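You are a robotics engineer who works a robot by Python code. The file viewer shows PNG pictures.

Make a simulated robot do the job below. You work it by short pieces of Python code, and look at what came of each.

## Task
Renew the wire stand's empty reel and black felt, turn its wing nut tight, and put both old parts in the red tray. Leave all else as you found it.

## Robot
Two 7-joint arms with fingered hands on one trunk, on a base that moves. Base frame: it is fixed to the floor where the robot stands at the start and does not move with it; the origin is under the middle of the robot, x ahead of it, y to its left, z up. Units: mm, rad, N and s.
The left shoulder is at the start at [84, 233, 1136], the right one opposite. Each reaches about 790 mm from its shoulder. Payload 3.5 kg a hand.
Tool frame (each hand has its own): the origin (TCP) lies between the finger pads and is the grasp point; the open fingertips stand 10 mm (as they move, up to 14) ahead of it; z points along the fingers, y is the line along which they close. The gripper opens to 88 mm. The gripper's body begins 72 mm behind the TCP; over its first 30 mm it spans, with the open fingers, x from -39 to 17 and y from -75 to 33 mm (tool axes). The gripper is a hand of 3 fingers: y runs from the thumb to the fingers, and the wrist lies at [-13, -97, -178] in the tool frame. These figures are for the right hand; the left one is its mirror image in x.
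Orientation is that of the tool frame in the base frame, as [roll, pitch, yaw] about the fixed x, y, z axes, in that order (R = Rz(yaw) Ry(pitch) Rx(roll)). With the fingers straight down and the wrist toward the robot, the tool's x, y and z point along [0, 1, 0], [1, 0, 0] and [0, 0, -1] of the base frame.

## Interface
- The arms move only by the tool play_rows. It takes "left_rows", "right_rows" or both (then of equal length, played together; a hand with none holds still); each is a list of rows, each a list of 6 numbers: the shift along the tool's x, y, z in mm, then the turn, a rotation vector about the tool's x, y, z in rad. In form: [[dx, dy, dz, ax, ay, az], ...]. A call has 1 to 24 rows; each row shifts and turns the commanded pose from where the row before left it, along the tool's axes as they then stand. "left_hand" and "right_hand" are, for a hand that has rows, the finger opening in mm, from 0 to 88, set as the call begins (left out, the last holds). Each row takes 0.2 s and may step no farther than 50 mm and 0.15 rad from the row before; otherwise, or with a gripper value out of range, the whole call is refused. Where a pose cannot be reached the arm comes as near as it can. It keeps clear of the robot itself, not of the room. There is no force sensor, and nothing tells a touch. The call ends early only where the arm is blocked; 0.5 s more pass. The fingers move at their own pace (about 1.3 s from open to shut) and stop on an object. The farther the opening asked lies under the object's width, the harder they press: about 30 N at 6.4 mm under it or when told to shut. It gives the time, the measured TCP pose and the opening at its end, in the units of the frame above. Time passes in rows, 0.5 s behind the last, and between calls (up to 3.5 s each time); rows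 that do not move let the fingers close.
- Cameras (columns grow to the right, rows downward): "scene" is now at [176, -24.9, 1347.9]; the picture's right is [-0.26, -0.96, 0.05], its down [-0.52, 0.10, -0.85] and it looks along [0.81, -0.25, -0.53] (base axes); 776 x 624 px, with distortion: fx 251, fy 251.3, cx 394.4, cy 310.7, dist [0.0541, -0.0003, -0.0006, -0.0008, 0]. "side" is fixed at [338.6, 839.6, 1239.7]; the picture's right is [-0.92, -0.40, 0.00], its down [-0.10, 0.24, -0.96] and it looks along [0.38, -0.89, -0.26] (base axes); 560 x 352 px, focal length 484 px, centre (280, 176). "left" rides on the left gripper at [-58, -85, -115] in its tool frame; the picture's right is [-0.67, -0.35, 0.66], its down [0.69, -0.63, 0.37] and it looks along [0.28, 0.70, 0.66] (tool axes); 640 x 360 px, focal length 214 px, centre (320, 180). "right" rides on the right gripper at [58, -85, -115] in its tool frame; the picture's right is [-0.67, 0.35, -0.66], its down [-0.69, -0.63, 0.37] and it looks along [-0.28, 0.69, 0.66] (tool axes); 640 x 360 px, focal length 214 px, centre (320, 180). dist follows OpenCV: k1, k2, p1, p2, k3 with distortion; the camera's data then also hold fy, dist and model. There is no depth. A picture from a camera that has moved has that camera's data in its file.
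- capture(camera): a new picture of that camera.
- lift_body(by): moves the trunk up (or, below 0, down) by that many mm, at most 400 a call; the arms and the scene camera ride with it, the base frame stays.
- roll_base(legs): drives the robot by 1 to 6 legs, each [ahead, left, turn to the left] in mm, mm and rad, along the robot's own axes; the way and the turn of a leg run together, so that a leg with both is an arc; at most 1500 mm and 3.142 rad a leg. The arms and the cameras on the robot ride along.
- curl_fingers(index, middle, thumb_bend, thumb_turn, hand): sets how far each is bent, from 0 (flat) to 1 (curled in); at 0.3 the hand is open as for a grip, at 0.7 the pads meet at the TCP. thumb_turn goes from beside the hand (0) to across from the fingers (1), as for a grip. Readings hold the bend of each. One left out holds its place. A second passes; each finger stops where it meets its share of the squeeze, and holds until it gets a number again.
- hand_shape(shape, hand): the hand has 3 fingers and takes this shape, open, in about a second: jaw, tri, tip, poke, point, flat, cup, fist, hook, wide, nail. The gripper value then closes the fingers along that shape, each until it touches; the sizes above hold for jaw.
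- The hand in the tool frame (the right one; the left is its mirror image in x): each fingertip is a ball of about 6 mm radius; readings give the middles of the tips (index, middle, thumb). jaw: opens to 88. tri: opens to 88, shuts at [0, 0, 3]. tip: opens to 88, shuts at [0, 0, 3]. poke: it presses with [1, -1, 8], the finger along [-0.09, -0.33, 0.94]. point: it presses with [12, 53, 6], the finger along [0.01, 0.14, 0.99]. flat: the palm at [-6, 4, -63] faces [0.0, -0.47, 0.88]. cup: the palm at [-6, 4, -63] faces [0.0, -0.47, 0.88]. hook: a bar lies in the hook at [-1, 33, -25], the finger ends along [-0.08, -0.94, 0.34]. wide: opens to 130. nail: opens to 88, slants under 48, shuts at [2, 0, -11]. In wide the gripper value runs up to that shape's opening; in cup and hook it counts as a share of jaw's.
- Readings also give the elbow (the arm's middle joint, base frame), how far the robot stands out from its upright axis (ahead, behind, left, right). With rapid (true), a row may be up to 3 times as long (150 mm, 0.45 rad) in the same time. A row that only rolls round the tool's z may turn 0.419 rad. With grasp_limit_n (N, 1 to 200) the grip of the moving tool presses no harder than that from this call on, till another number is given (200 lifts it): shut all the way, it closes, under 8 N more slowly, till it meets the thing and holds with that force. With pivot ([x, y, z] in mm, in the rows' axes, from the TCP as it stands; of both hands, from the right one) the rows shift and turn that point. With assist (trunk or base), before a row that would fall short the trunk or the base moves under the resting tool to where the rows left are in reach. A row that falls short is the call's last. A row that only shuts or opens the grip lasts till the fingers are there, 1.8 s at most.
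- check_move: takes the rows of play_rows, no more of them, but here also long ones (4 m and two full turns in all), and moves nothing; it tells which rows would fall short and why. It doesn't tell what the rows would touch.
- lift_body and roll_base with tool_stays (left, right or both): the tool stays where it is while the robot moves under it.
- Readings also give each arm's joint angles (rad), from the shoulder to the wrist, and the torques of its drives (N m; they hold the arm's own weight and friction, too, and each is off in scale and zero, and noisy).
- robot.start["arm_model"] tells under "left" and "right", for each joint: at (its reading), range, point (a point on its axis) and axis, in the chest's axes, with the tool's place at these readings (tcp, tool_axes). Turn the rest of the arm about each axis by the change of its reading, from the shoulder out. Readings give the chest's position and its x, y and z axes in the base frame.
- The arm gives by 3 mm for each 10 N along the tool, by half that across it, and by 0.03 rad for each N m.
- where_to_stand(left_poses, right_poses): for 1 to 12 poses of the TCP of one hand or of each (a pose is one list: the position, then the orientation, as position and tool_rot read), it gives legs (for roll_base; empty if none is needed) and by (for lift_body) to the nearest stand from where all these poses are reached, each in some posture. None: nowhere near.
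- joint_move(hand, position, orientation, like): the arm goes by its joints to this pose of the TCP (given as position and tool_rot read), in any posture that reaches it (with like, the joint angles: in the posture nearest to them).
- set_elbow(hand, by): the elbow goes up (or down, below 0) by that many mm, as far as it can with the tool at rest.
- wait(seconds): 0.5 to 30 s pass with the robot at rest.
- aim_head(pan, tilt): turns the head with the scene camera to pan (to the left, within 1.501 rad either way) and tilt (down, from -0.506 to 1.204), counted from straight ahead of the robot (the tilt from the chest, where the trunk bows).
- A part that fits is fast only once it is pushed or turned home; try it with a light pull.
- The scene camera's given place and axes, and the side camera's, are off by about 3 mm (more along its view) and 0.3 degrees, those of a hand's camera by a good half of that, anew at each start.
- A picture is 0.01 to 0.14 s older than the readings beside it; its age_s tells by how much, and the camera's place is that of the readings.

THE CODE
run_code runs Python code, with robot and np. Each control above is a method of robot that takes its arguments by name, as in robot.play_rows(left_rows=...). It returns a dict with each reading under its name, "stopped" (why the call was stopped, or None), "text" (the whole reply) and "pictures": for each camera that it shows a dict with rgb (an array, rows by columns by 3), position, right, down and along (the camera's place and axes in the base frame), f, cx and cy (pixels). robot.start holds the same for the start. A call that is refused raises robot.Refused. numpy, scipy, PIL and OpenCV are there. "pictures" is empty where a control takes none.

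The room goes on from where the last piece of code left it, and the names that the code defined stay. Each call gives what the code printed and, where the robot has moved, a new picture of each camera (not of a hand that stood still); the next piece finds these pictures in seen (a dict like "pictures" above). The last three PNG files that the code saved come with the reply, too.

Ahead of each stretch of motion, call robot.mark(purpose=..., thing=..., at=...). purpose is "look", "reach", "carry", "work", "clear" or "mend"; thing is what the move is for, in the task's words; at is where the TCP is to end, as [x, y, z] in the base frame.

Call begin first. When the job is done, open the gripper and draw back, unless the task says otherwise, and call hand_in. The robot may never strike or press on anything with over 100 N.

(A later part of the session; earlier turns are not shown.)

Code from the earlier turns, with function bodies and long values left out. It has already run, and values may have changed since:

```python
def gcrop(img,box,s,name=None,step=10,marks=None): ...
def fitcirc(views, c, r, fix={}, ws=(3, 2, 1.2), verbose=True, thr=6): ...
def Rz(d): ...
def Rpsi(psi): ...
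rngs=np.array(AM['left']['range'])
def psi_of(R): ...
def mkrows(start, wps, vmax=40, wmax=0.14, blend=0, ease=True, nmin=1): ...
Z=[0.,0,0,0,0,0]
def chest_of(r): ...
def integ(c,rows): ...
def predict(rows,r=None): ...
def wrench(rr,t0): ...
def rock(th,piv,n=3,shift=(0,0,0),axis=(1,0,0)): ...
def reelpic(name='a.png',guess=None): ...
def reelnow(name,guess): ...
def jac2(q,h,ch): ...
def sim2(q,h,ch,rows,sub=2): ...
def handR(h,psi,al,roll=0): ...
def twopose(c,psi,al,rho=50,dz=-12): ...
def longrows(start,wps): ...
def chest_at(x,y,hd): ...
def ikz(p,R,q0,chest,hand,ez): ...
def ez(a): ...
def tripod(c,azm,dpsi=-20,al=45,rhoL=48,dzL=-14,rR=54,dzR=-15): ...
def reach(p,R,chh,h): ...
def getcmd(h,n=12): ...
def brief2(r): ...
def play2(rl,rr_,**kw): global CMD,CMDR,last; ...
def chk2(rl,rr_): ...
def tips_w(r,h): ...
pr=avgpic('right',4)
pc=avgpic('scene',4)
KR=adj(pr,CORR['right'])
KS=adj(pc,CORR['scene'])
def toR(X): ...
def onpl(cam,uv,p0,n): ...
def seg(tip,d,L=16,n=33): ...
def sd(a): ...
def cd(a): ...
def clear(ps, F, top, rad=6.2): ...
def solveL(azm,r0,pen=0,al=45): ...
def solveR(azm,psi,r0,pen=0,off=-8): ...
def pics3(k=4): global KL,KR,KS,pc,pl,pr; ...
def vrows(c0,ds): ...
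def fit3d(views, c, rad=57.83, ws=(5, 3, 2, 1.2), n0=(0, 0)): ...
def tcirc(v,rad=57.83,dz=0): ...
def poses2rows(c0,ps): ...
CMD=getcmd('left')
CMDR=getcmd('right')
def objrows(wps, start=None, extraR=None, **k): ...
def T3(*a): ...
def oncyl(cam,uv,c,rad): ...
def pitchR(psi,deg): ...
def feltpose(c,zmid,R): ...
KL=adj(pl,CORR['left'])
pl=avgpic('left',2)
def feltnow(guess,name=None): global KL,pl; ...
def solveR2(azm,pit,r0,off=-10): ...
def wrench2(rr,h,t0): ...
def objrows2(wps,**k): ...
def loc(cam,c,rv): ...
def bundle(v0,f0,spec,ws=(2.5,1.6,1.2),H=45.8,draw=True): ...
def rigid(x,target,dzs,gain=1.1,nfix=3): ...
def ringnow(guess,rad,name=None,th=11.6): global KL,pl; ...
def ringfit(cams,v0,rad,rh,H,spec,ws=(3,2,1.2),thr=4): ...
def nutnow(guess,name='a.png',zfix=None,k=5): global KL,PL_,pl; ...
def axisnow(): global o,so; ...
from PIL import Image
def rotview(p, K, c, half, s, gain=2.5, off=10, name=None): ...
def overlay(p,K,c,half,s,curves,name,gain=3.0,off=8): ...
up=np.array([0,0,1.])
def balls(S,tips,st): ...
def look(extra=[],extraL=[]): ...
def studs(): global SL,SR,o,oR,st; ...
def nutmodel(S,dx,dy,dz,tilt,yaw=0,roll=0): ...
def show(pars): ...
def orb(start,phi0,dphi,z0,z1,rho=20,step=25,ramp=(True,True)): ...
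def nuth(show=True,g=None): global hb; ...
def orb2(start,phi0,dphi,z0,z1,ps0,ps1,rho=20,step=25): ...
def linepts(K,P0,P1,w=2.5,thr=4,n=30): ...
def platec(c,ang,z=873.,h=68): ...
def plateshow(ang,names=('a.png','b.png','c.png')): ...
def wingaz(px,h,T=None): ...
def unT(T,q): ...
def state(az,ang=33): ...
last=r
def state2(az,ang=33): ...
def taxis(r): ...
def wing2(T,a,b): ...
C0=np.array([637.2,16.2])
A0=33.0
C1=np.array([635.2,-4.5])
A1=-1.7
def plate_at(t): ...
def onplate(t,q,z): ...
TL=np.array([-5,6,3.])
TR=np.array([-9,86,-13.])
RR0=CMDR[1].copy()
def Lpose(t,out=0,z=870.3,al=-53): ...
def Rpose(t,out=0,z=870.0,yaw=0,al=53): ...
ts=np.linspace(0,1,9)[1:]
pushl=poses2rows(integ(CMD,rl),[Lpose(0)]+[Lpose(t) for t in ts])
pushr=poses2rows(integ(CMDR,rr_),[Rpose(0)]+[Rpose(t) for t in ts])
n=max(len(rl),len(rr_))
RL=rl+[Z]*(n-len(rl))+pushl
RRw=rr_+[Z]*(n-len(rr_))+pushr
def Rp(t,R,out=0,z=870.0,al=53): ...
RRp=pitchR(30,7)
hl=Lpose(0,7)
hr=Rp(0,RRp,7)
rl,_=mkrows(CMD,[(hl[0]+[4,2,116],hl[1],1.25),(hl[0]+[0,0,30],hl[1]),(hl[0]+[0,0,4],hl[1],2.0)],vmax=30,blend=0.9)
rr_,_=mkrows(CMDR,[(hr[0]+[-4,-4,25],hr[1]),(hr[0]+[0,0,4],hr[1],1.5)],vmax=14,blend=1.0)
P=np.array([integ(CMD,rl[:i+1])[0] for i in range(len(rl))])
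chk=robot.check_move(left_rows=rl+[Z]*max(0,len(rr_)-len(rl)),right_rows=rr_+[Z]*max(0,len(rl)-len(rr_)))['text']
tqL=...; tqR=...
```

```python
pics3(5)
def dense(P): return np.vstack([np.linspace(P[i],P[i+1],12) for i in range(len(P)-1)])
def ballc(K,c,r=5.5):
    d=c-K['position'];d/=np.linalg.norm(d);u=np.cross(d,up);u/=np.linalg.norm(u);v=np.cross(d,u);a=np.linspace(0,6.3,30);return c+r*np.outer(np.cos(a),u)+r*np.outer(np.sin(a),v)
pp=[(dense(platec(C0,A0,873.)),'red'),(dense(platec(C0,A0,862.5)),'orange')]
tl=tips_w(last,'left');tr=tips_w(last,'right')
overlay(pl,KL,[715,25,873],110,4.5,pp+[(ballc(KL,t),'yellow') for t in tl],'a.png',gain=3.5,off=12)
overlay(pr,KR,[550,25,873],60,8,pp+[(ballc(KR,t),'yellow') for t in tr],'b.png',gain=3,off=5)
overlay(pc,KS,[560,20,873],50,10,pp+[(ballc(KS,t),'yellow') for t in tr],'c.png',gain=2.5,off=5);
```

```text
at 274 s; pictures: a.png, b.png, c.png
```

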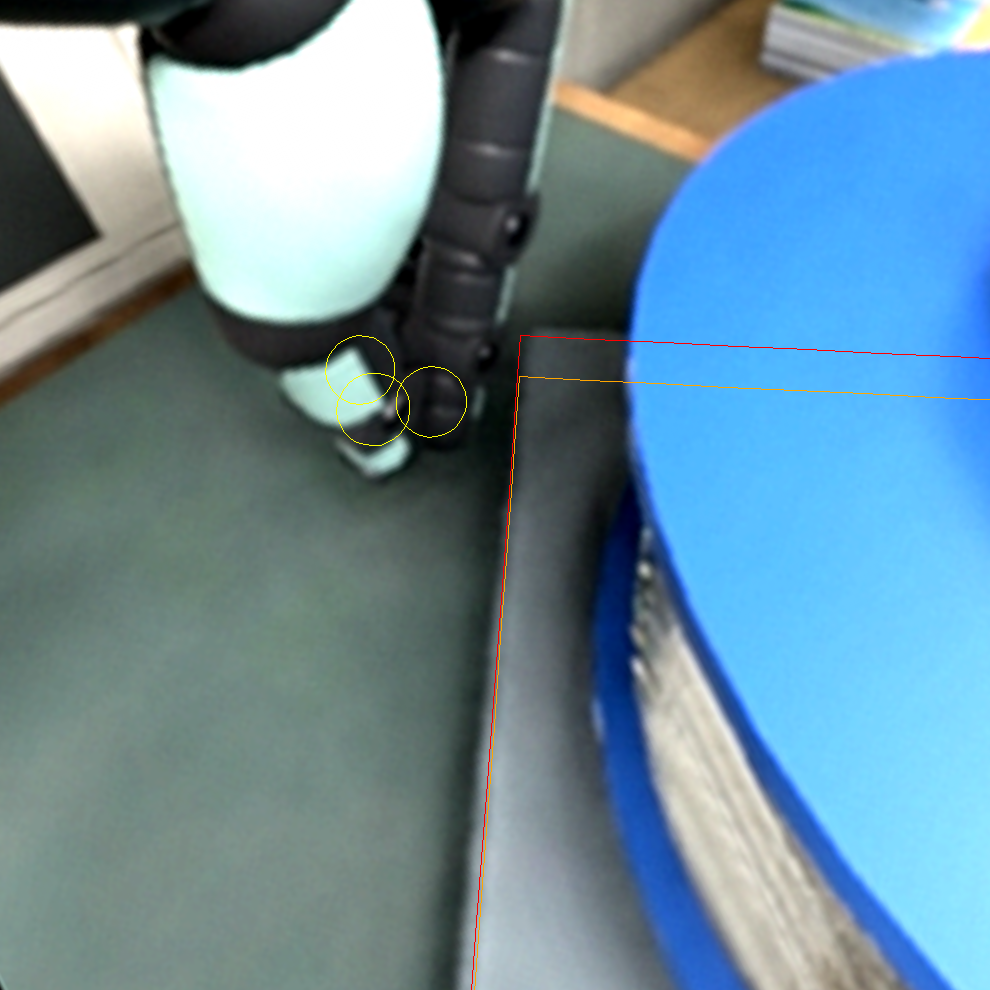

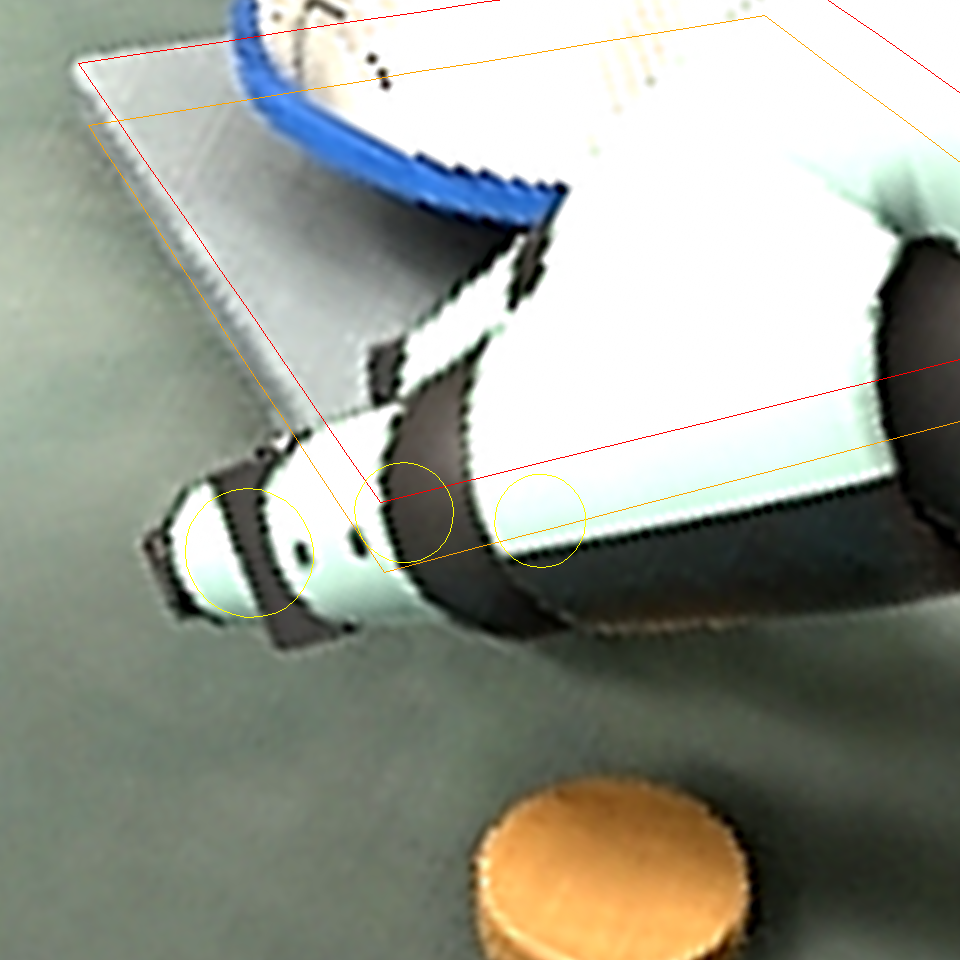

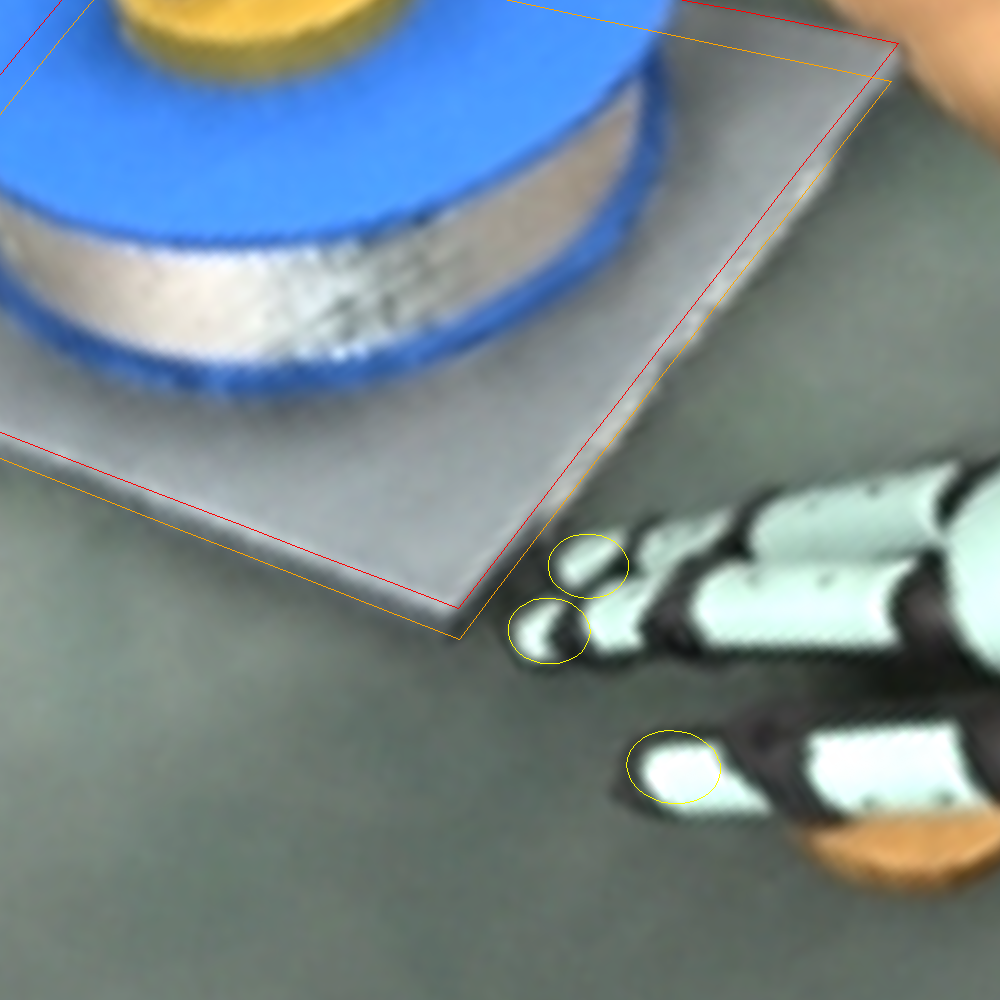

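```python
TL=np.array([-4.8,4.0,3.3]);TR=np.array([-9.3,86.4,-12.7])
v=np.ones(11);v[0]=.4;v[1]=.8;v[-1]=.5;ts=np.cumsum(v)/v.sum()
pl_=[Lpose(0,5,871.5),Lpose(0,1)]+[Lpose(t,-min(2.0,2.0*t/0.1)) for t in ts]
pr_=[Rp(0,RRp,5,871),Rp(0,RRp,1,869.7)]+[Rp(t,RRp,-min(2.0,2.0*t/0.1),869.7) for t in ts]
rl=poses2rows(CMD,pl_);rr_=poses2rows(CMDR,pr_)
chk=robot.check_move(left_rows=rl,right_rows=rr_)['text'];print(chk)
def platefit(c0,a0,show=True):
    global ob
    ob=fitcirc([(KS,60,300)],np.array([c0[0],c0[1],938.3]),57.83,fix={2:938.3,3:57.83},ws=(5,3,2,1.2),verbose=False)
    print('reel centre (scene)',ob[:2])
    pp=[(dense(platec(C1,A1,873.)),'lime'),(dense(platec(ob,a0,873.)),'red')]
    overlay(pc,KS,[635,0,890],75,6.5,pp,'c.png',gain=2.2,off=5)
    overlay(pl,KL,[670,-10,885],150,3.3,pp,'a.png',gain=3,off=12)
    overlay(pr,KR,[600,0,890],110,4.5,pp,'b.png',gain=2.2,off=5)
if chk.startswith('every row'):
    robot.mark(purpose='mend',thing='wire stand: turn it back to its first place',at=[float(x) for x in pl_[-1][0]])
    r=play2(rl,rr_)
    print(wrench2(r,'left',tqL),wrench2(r,'right',tqR));print(tips_w(r,'left'),tips_w(r,'right'))
    pics3(5);platefit(C1,A1)
```

```text
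every row is in reach
left fingertips at the last pose, as now bent (base frame): [[705.0, -58.0, 869.0], [718.0, -65.0, 870.0], [713.0, -55.0, 871.0]]
right fingertips at the last pose, as now bent (base frame): [[552.0, 65.0, 879.0], [566.0, 51.0, 871.0], [513.0, 70.0, 902.0]]
t 277.3 stop None
  left p [713.8 -56.  872. ] cmd [711.1  -57.86 873.6 ] rot err [ 0.19 -0.08 -0.31] gap 0.0 tips [[-4.0, -10.5, -2.0], [9.8, 3.6, 2.8], [4.3, -0.3, 0.9]] 
     q [1.484, 0.22, -0.757, 0.588, 2.033, -1.587, -0.702] elb [559.8, 230.6, 1058.4] tq [19.05, -2.45, 3.81, 5.16, 2.4, 0.98, 0.39]
  right p [481.7  12.3 866.2] cmd [485.05  15.   867.62] rot err [-0.04  0.53 -0.19] gap 80.6 tips [[9.1, 81.1, -20.6], [-4.3, 87.2, -15.1], [32.7, 47.1, -41.1]] 
     q [1.66, 0.923, -1.621, 2.32, -2.539, 1.145, -2.32] elb [356.6, -294.5, 1148.4] tq [14.65, 3.49, 8.66, -2.62, -2.08, -1.49, 0.0]
[-11.    -8.91   1.03   0.52  -0.3    0.14] [10.85  6.36  4.16 -0.03  0.11  0.11]
[[714.41 -44.79 874.04]
 [721.29 -63.27 869.19]
 [717.85 -57.47 871.1 ]] [[549.3   61.46 876.1 ]
 [560.57  52.51 869.8 ]
 [510.68  66.43 900.95]]
reel centre (scene) [635.79   5.19]
at 278 s; pictures: scene, right, left, side, c.png, a.png, b.png
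```

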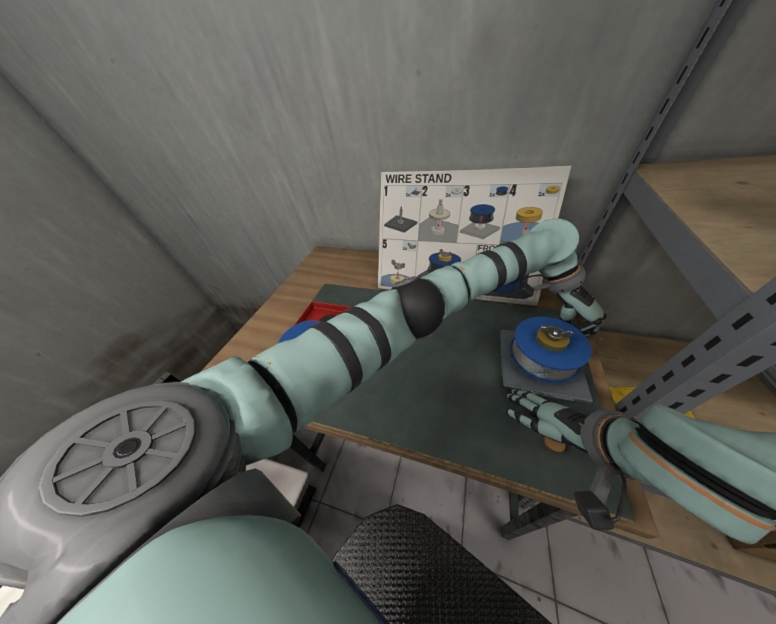

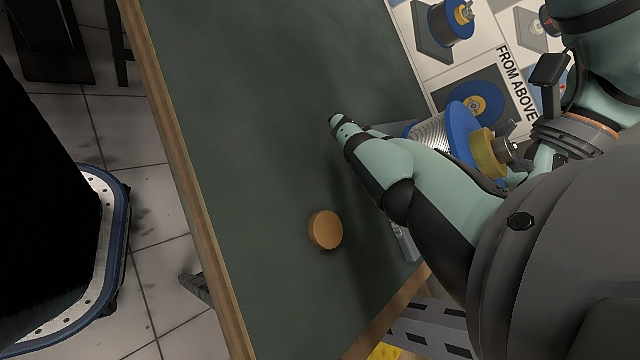

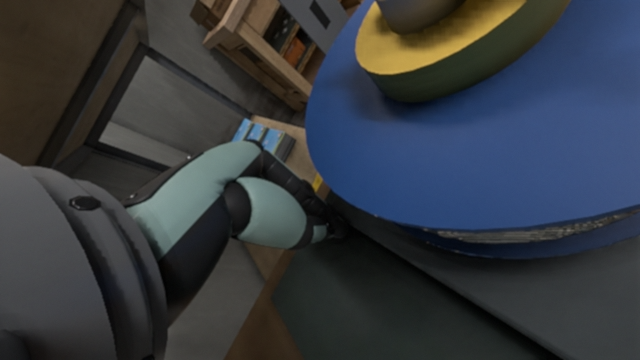

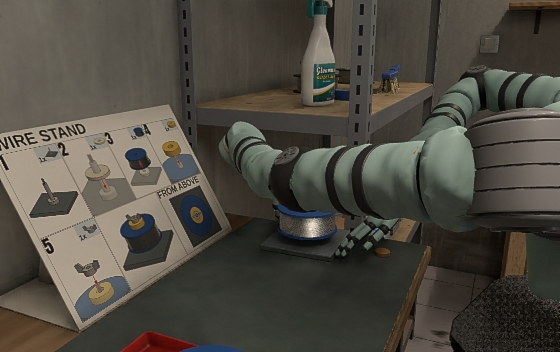

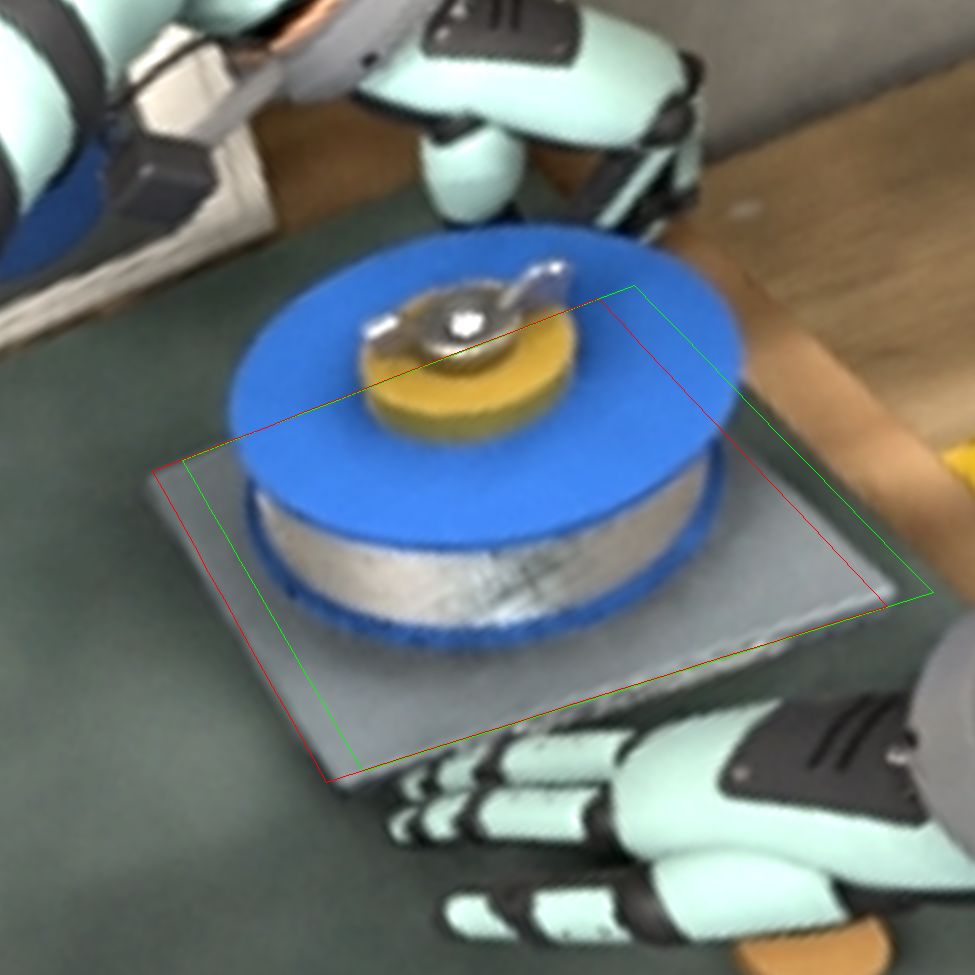

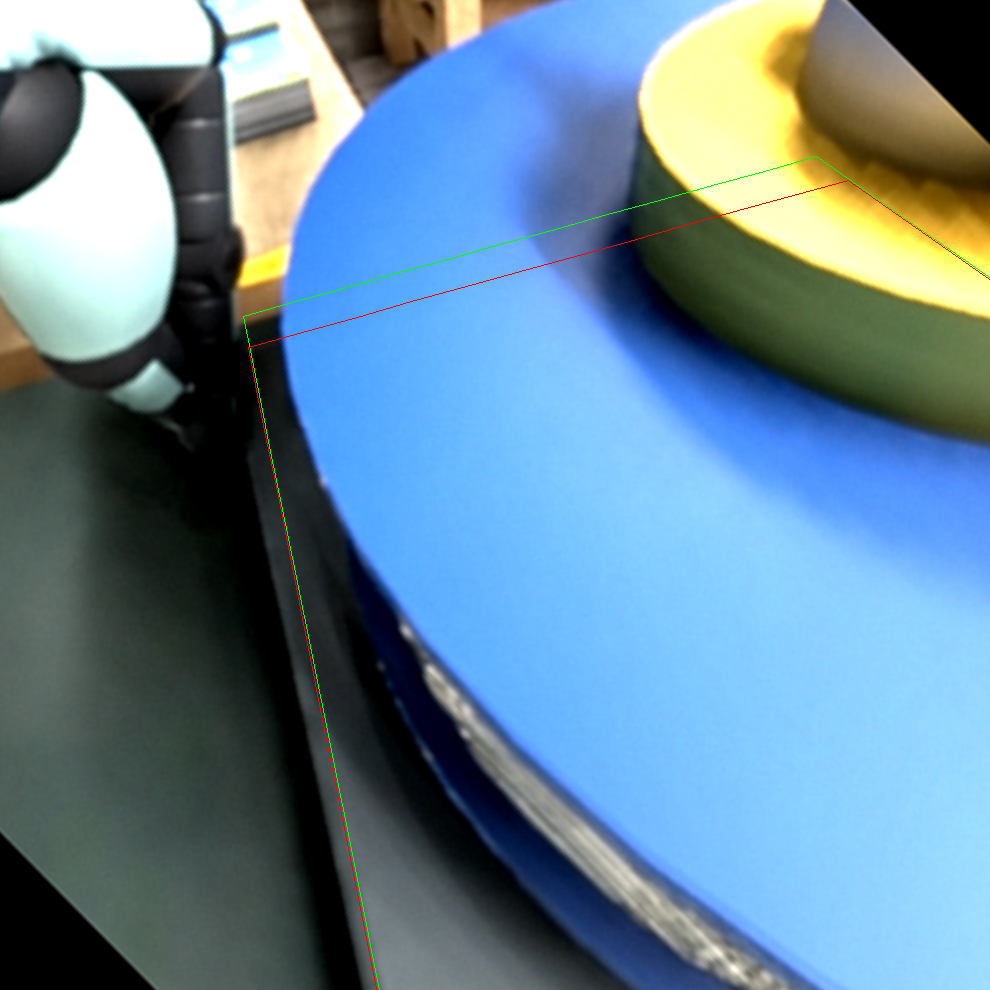

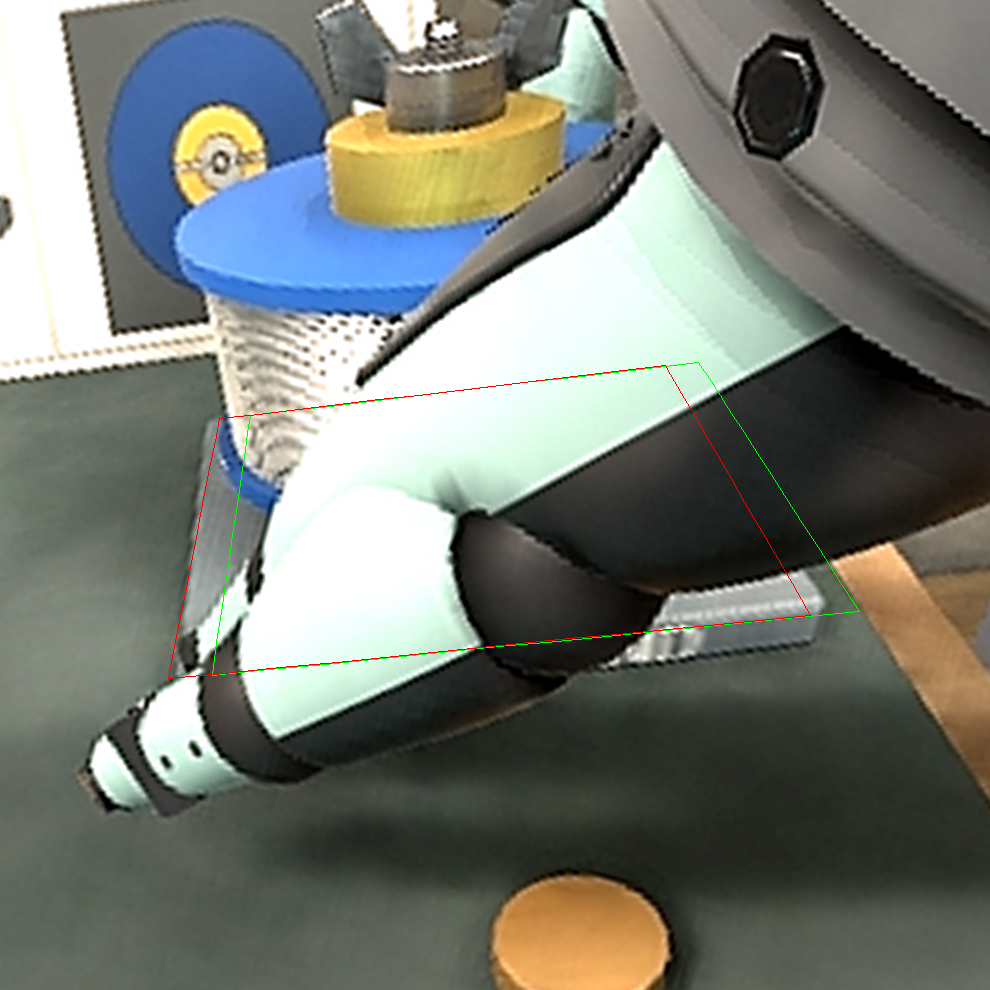

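```python
L0,R0_=CMD,CMDR
wl=[(L0[0]+[7,3,1],L0[1]),(L0[0]+[18,9,12],L0[1]),(L0[0]+[24,17,35],L0[1]),(L0[0]+[26,26,60],L0[1])]
wr=[(R0_[0]+[-6,-4,1],R0_[1]),(R0_[0]+[-14,-12,10],R0_[1]),(R0_[0]+[-20,-28,26],R0_[1]),(R0_[0]+[-25,-46,40],R0_[1])]
rl1=poses2rows(L0,wl);rr1=poses2rows(R0_,wr)
endL=np.array([560.,240,1030]);endR=np.array([420.,-195,965])
rl2,_=mkrows(wl[-1],[(np.array([725.,55,1010]),Rpsi(-98)),(endL,Rpsi(-62))],vmax=42,blend=1.2)
rr2,_=mkrows(wr[-1],[(np.array([440.,-120,945]),R0_[1]),(endR,R0_[1])],vmax=22,blend=1.0)
P=np.array([integ(wl[-1],rl2[:i+1])[0] for i in range(len(rl2))]);print(np.c_[P,np.linalg.norm(P[:,:2]-[636,5],axis=1)].round())
chk2(rl1+rl2,rr1+rr2)
```

```text
[[ 735.  -17.  947.  101.]
 [ 731.   14.  974.   95.]
 [ 722.   44.  996.   95.]
 [ 706.   74. 1010.   98.]
 [ 681.  104. 1015.  109.]
 [ 654.  134. 1019.  131.]
 [ 627.  165. 1022.  160.]
 [ 600.  195. 1025.  193.]
 [ 573.  225. 1028.  229.]
 [ 560.  240. 1030.  247.]]
14 rows right hand would fall short: row 12, 13, 14 (row 12: joint 7 at its end (1 is at the shoulder); short by 16.0 mm and 0.0 rad; another posture of the arm reaches the last pose; with assist the robot looks for a place from which the rows are in reach)
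left fingertips at the last pose, as now bent (base frame): [[553.0, 247.0, 1032.0], [571.0, 241.0, 1026.0], [563.0, 244.0, 1028.0]]
right fingertips at the last pose, as now bent (base frame): [[487.0, -145.0, 977.0], [500.0, -155.0, 971.0], [448.0, -141.0, 1000.0]]
left elbow z [1066. 1080. 1089. 1094. 1084. 1082. 1085. 1088. 1090. 1097. 1109. 1126. 1153. 1173.] end [ 466.  613. 1173.] [ 0.94  1.66 -0.39  2.46  2.02 -1.26  0.76] marg [1.39 0.59 1.82 0.06 0.72 1.12 2.21]
right elbow z [1153. 1161. 1175. 1188. 1191. 1198. 1205. 1211. 1215. 1218. 1220. 1221. 1221. 1221.] end [ 106. -365. 1221.] [ 1.78  1.85 -1.64  2.4  -1.67  0.94 -3.35] marg [ 1.18  0.72  0.93  0.03  0.31  1.71 -0.35]
at 278 s; pictures: scene, side
```

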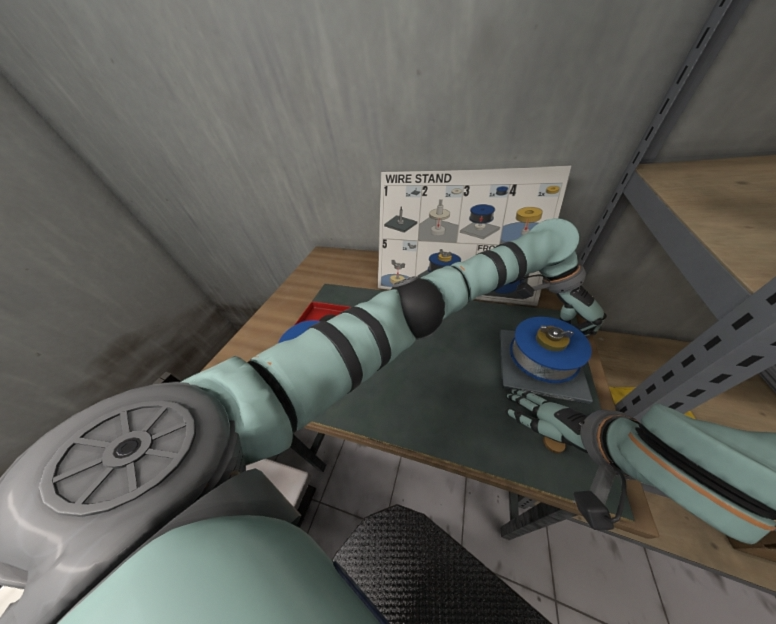

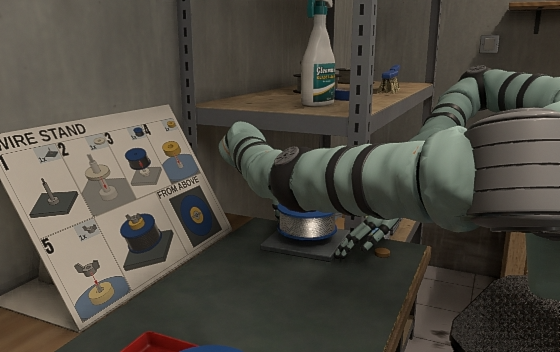

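```python
endL=np.array([600.,225,1030]);endR=np.array([415.,-235,950])
rl2,_=mkrows(wl[-1],[(np.array([725.,55,1010]),Rpsi(-98)),(endL,Rpsi(-62))],vmax=42,blend=1.2)
rr2,_=mkrows(wr[-1],[(np.array([448.,-130,935]),pitchR(22,7)),(endR,pitchR(6,7))],vmax=28,blend=1.0)
chk2(rl1+rl2,rr1+rr2)
n=max(len(rl2),len(rr2))
ok=robot.check_move(left_rows=rl1+rl2+[Z]*(n-len(rl2)),right_rows=rr1+rr2+[Z]*(n-len(rr2)))['text'].startswith('every row')
if ok:
    robot.mark(purpose='clear',thing='wire stand',at=[float(x) for x in endL])
    r=play2(rl1,rr1)
    if not r['stopped']:
        r=play2(rl2,rr2,left_hand=84)
    pics3(5);platefit([636,5],1.5)
```

```text
13 rows every row is in reach
left fingertips at the last pose, as now bent (base frame): [[593.0, 232.0, 1032.0], [611.0, 226.0, 1026.0], [603.0, 229.0, 1028.0]]
right fingertips at the last pose, as now bent (base frame): [[497.0, -217.0, 962.0], [505.0, -231.0, 956.0], [463.0, -197.0, 985.0]]
left elbow z [1066. 1080. 1089. 1094. 1084. 1082. 1085. 1088. 1092. 1100. 1114. 1135. 1148.] end [ 498.  591. 1148.] [ 1.05  1.52 -0.5   2.31  2.   -1.37  0.75] marg [1.39 0.59 1.82 0.2  0.72 1.12 2.21]
right elbow z [1153. 1161. 1175. 1188. 1191. 1198. 1205. 1210. 1213. 1216. 1217. 1218. 1219.] end [  82. -362. 1219.] [ 1.72  1.92 -1.65  2.43 -1.96  0.96 -2.86] marg [1.23 0.64 0.91 0.03 0.31 1.71 0.14]
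t 280.2 stop None
  left p [735.5 -29.4 934.2] cmd [737.1  -31.86 933.6 ] rot err [ 0.16 -0.01 -0.02] gap 0.0 tips [[-3.3, -7.4, -1.5], [9.7, 5.3, 4.0], [3.3, 3.0, 0.3]] 
     q [1.555, 0.295, -0.693, 0.597, 2.107, -1.744, -0.62] elb [568.8, 248.1, 1089.4] tq [18.27, 5.53, 3.19, 1.85, 0.45, 0.09, -0.01]
  right p [459.5 -32.7 909.6] cmd [460.05 -31.   907.62] rot err [0.12 0.03 0.09] gap 80.6 tips [[9.1, 81.1, -20.6], [-9.0, 88.7, -17.0], [32.7, 47.1, -41.1]] 
     q [1.719, 1.175, -1.592, 2.454, -2.377, 1.082, -2.435] elb [294.9, -335.7, 1190.8] tq [9.87, 3.3, 4.44, -0.59, -0.22, 0.0, -0.12]
t 283.1 stop None
  left p [ 600.4  226.4 1031.2] cmd [ 600.  225. 1030.] rot err [ 0.1   0.25 -0.15] gap 81.3 tips [[-4.9, 47.8, 2.8], [9.0, 48.2, 3.4], [0.3, -48.8, 2.3]] 
     q [1.068, 1.517, -0.52, 2.316, 1.995, -1.361, 0.759] elb [497.0, 593.0, 1148.2] tq [9.23, 7.32, 5.55, -1.58, -0.03, 0.19, 0.01]
  right p [ 414.  -234.7  950.4] cmd [ 415. -235.  950.] rot err [ 0.03 -0.26  0.2 ] gap 80.6 tips [[9.1, 81.1, -20.6], [-9.0, 88.7, -17.0], [32.7, 47.1, -41.1]] 
     q [1.665, 1.916, -1.595, 2.423, -1.958, 0.939, -2.862] elb [86.0, -360.9, 1215.8] tq [5.63, 2.76, 4.37, -1.02, -0.08, 0.02, -0.09]
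reel centre (scene) [636.69   4.98]
at 283 s; pictures: scene, right, left, side, c.png, a.png, b.png
```

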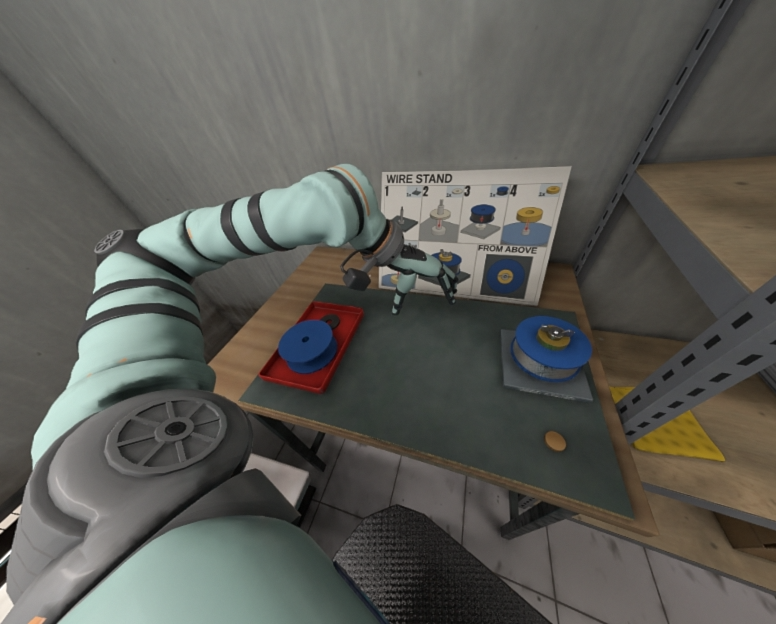

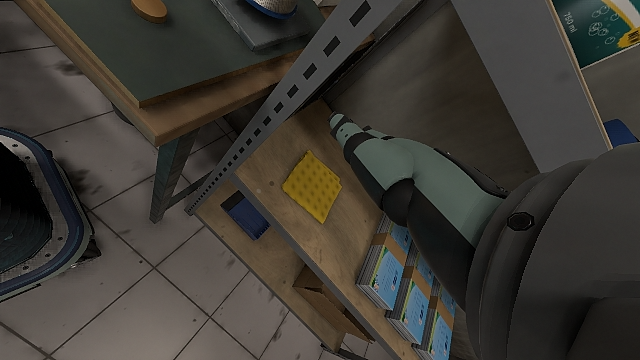

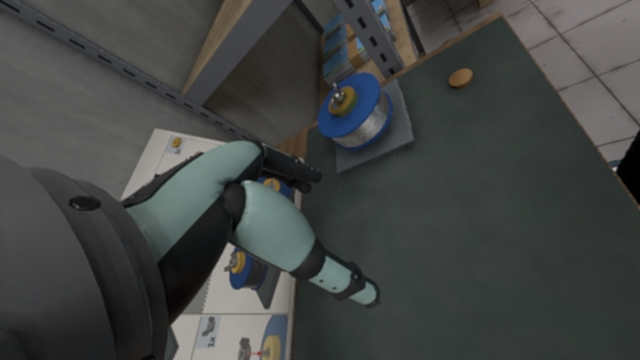

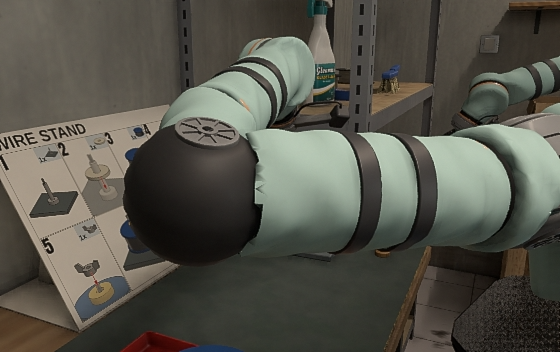

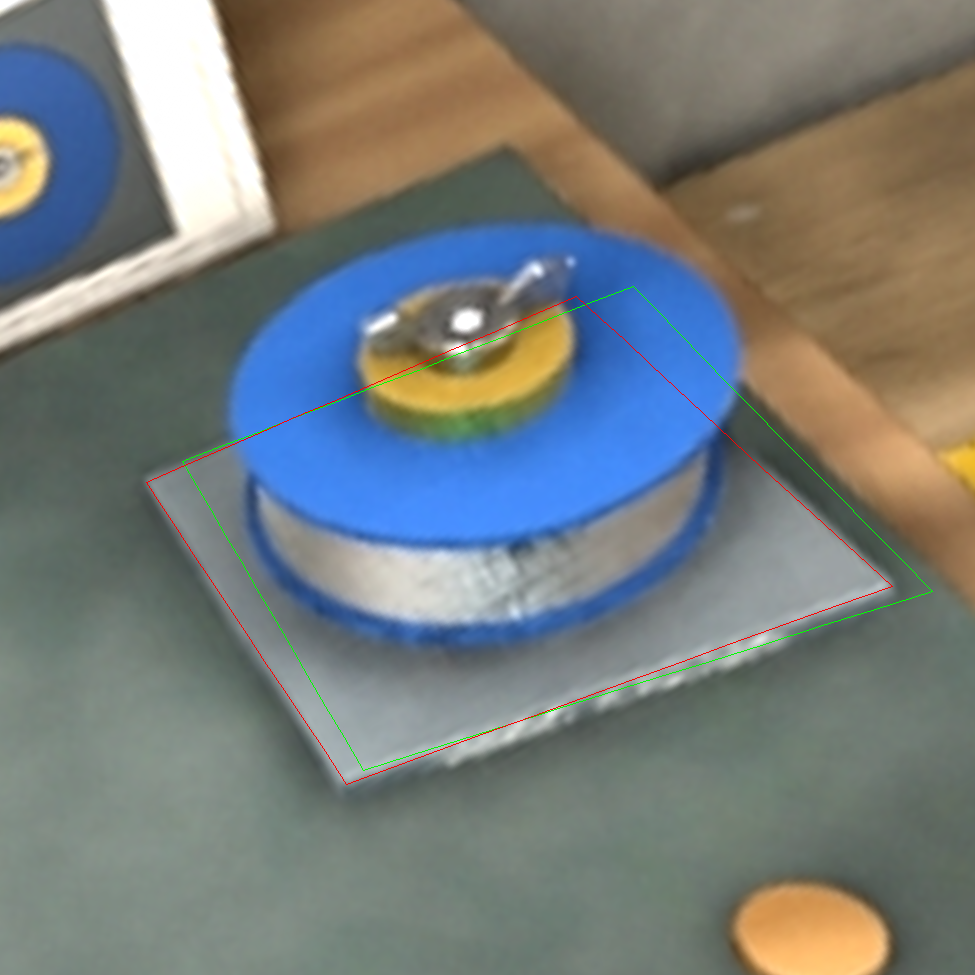

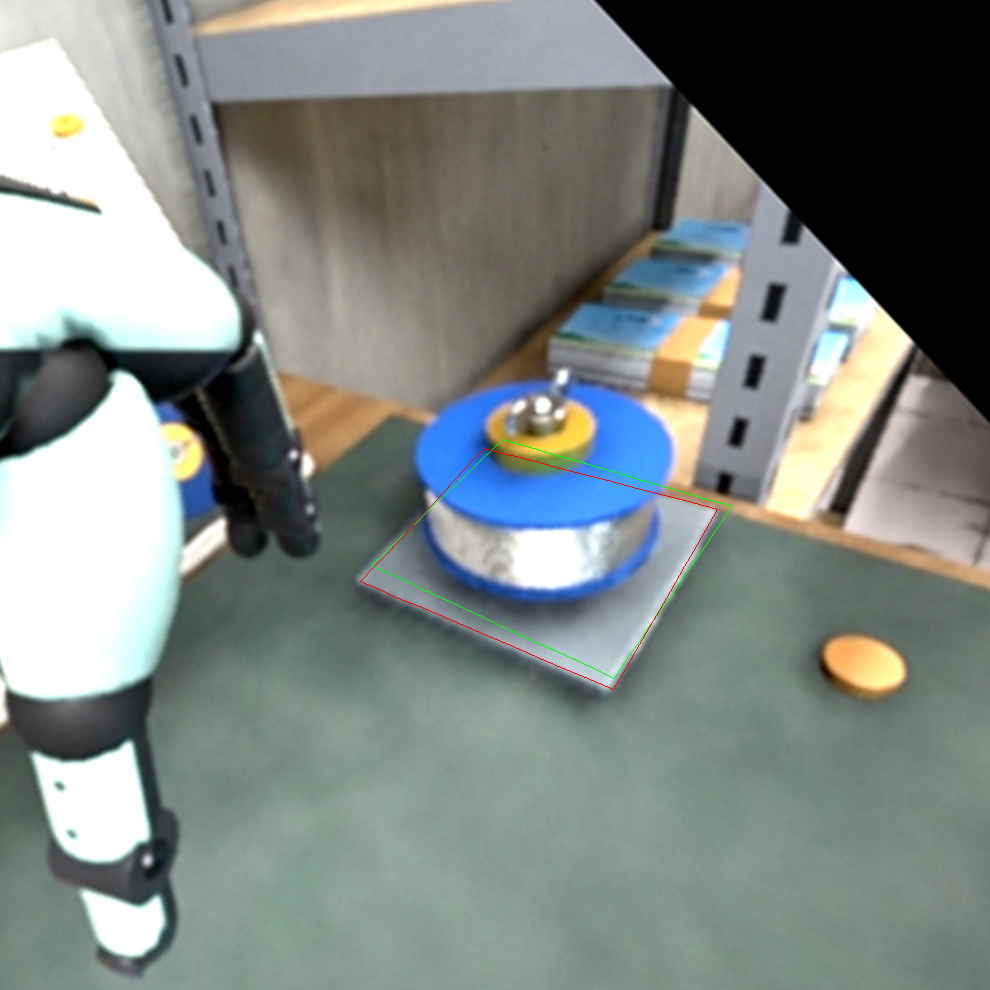

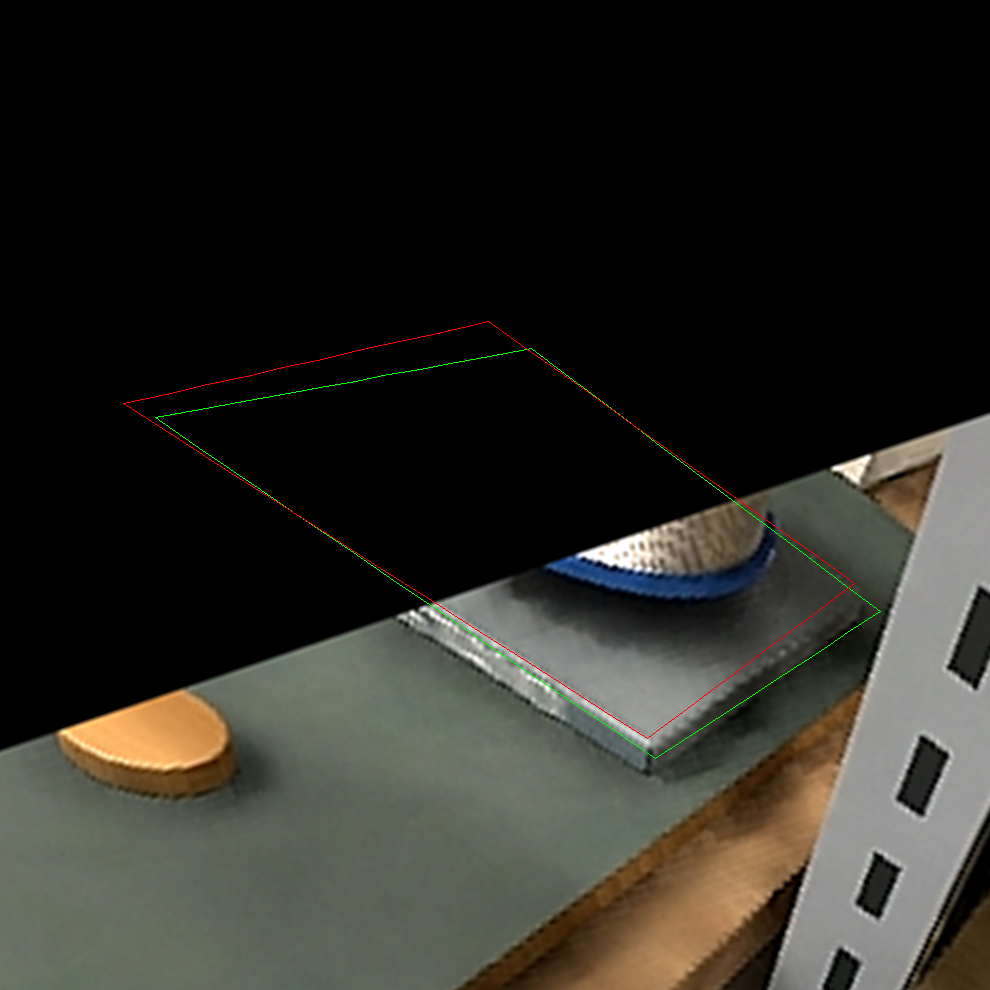

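```python
gcrop(np.clip((pc['rgb'].astype(float)-5)*1.8,0,255).astype(np.uint8),(245,285,385,405),7,'a.png',step=20)
Image.fromarray(robot.start['pictures']['scene']['rgb']).save('b.png')
Image.fromarray(np.vstack([robot.start['pictures']['side']['rgb'],robot.capture(camera='side')['pictures']['side']['rgb']])).save('c.png')
```

```text
at 283 s; pictures: a.png, b.png, c.png
```

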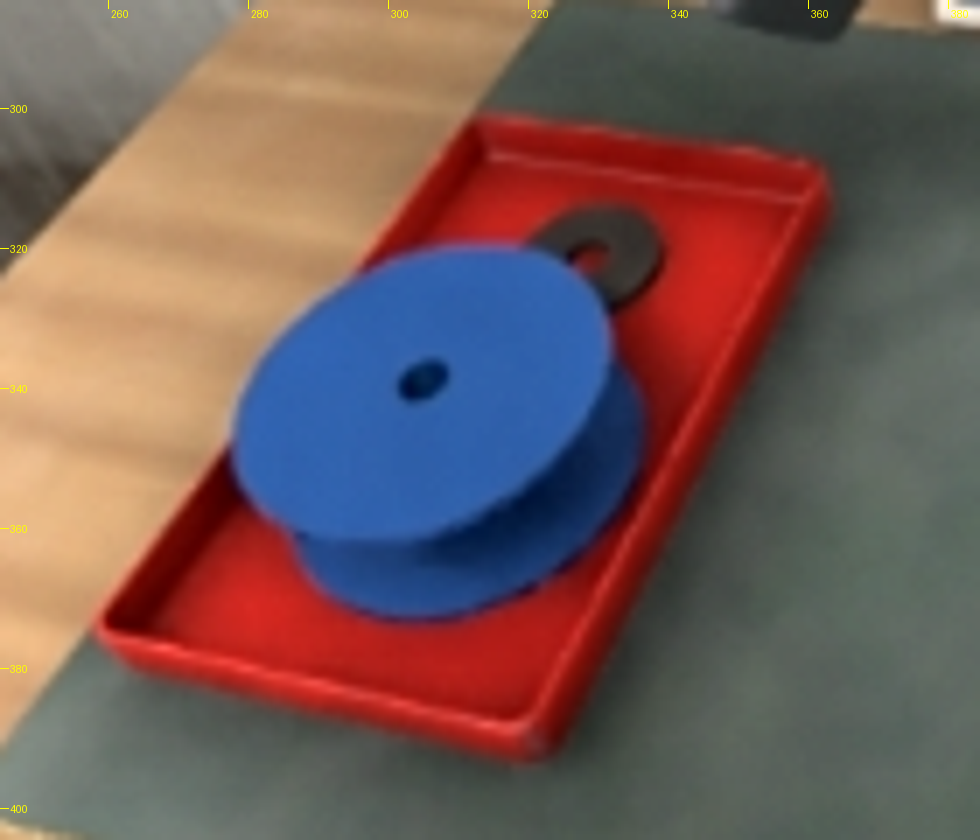

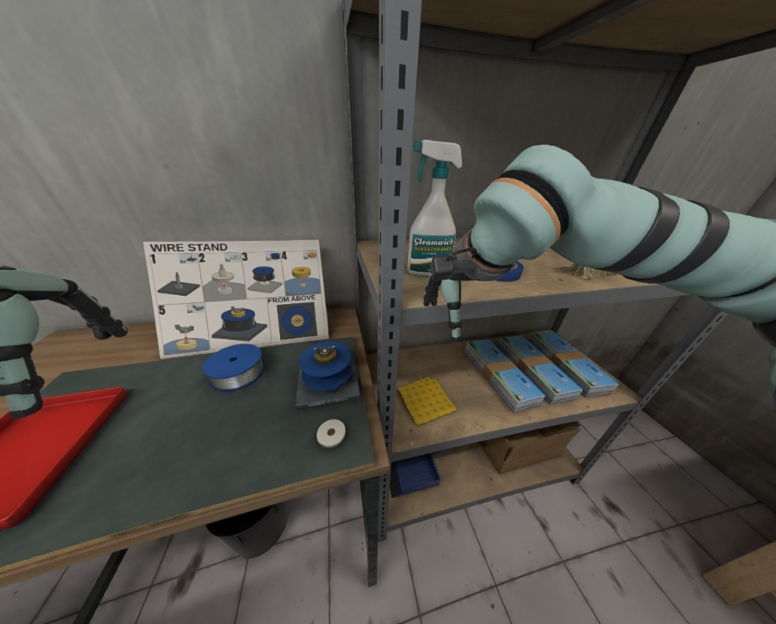

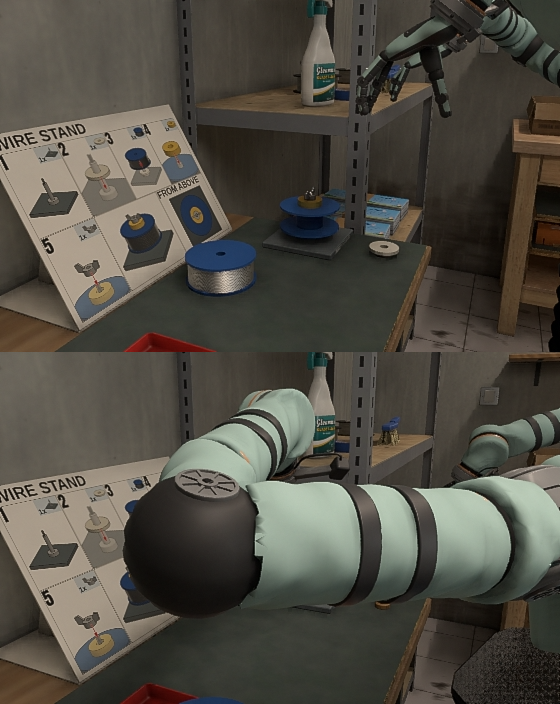

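Request:
hand_in()

```text
Handed in.
```

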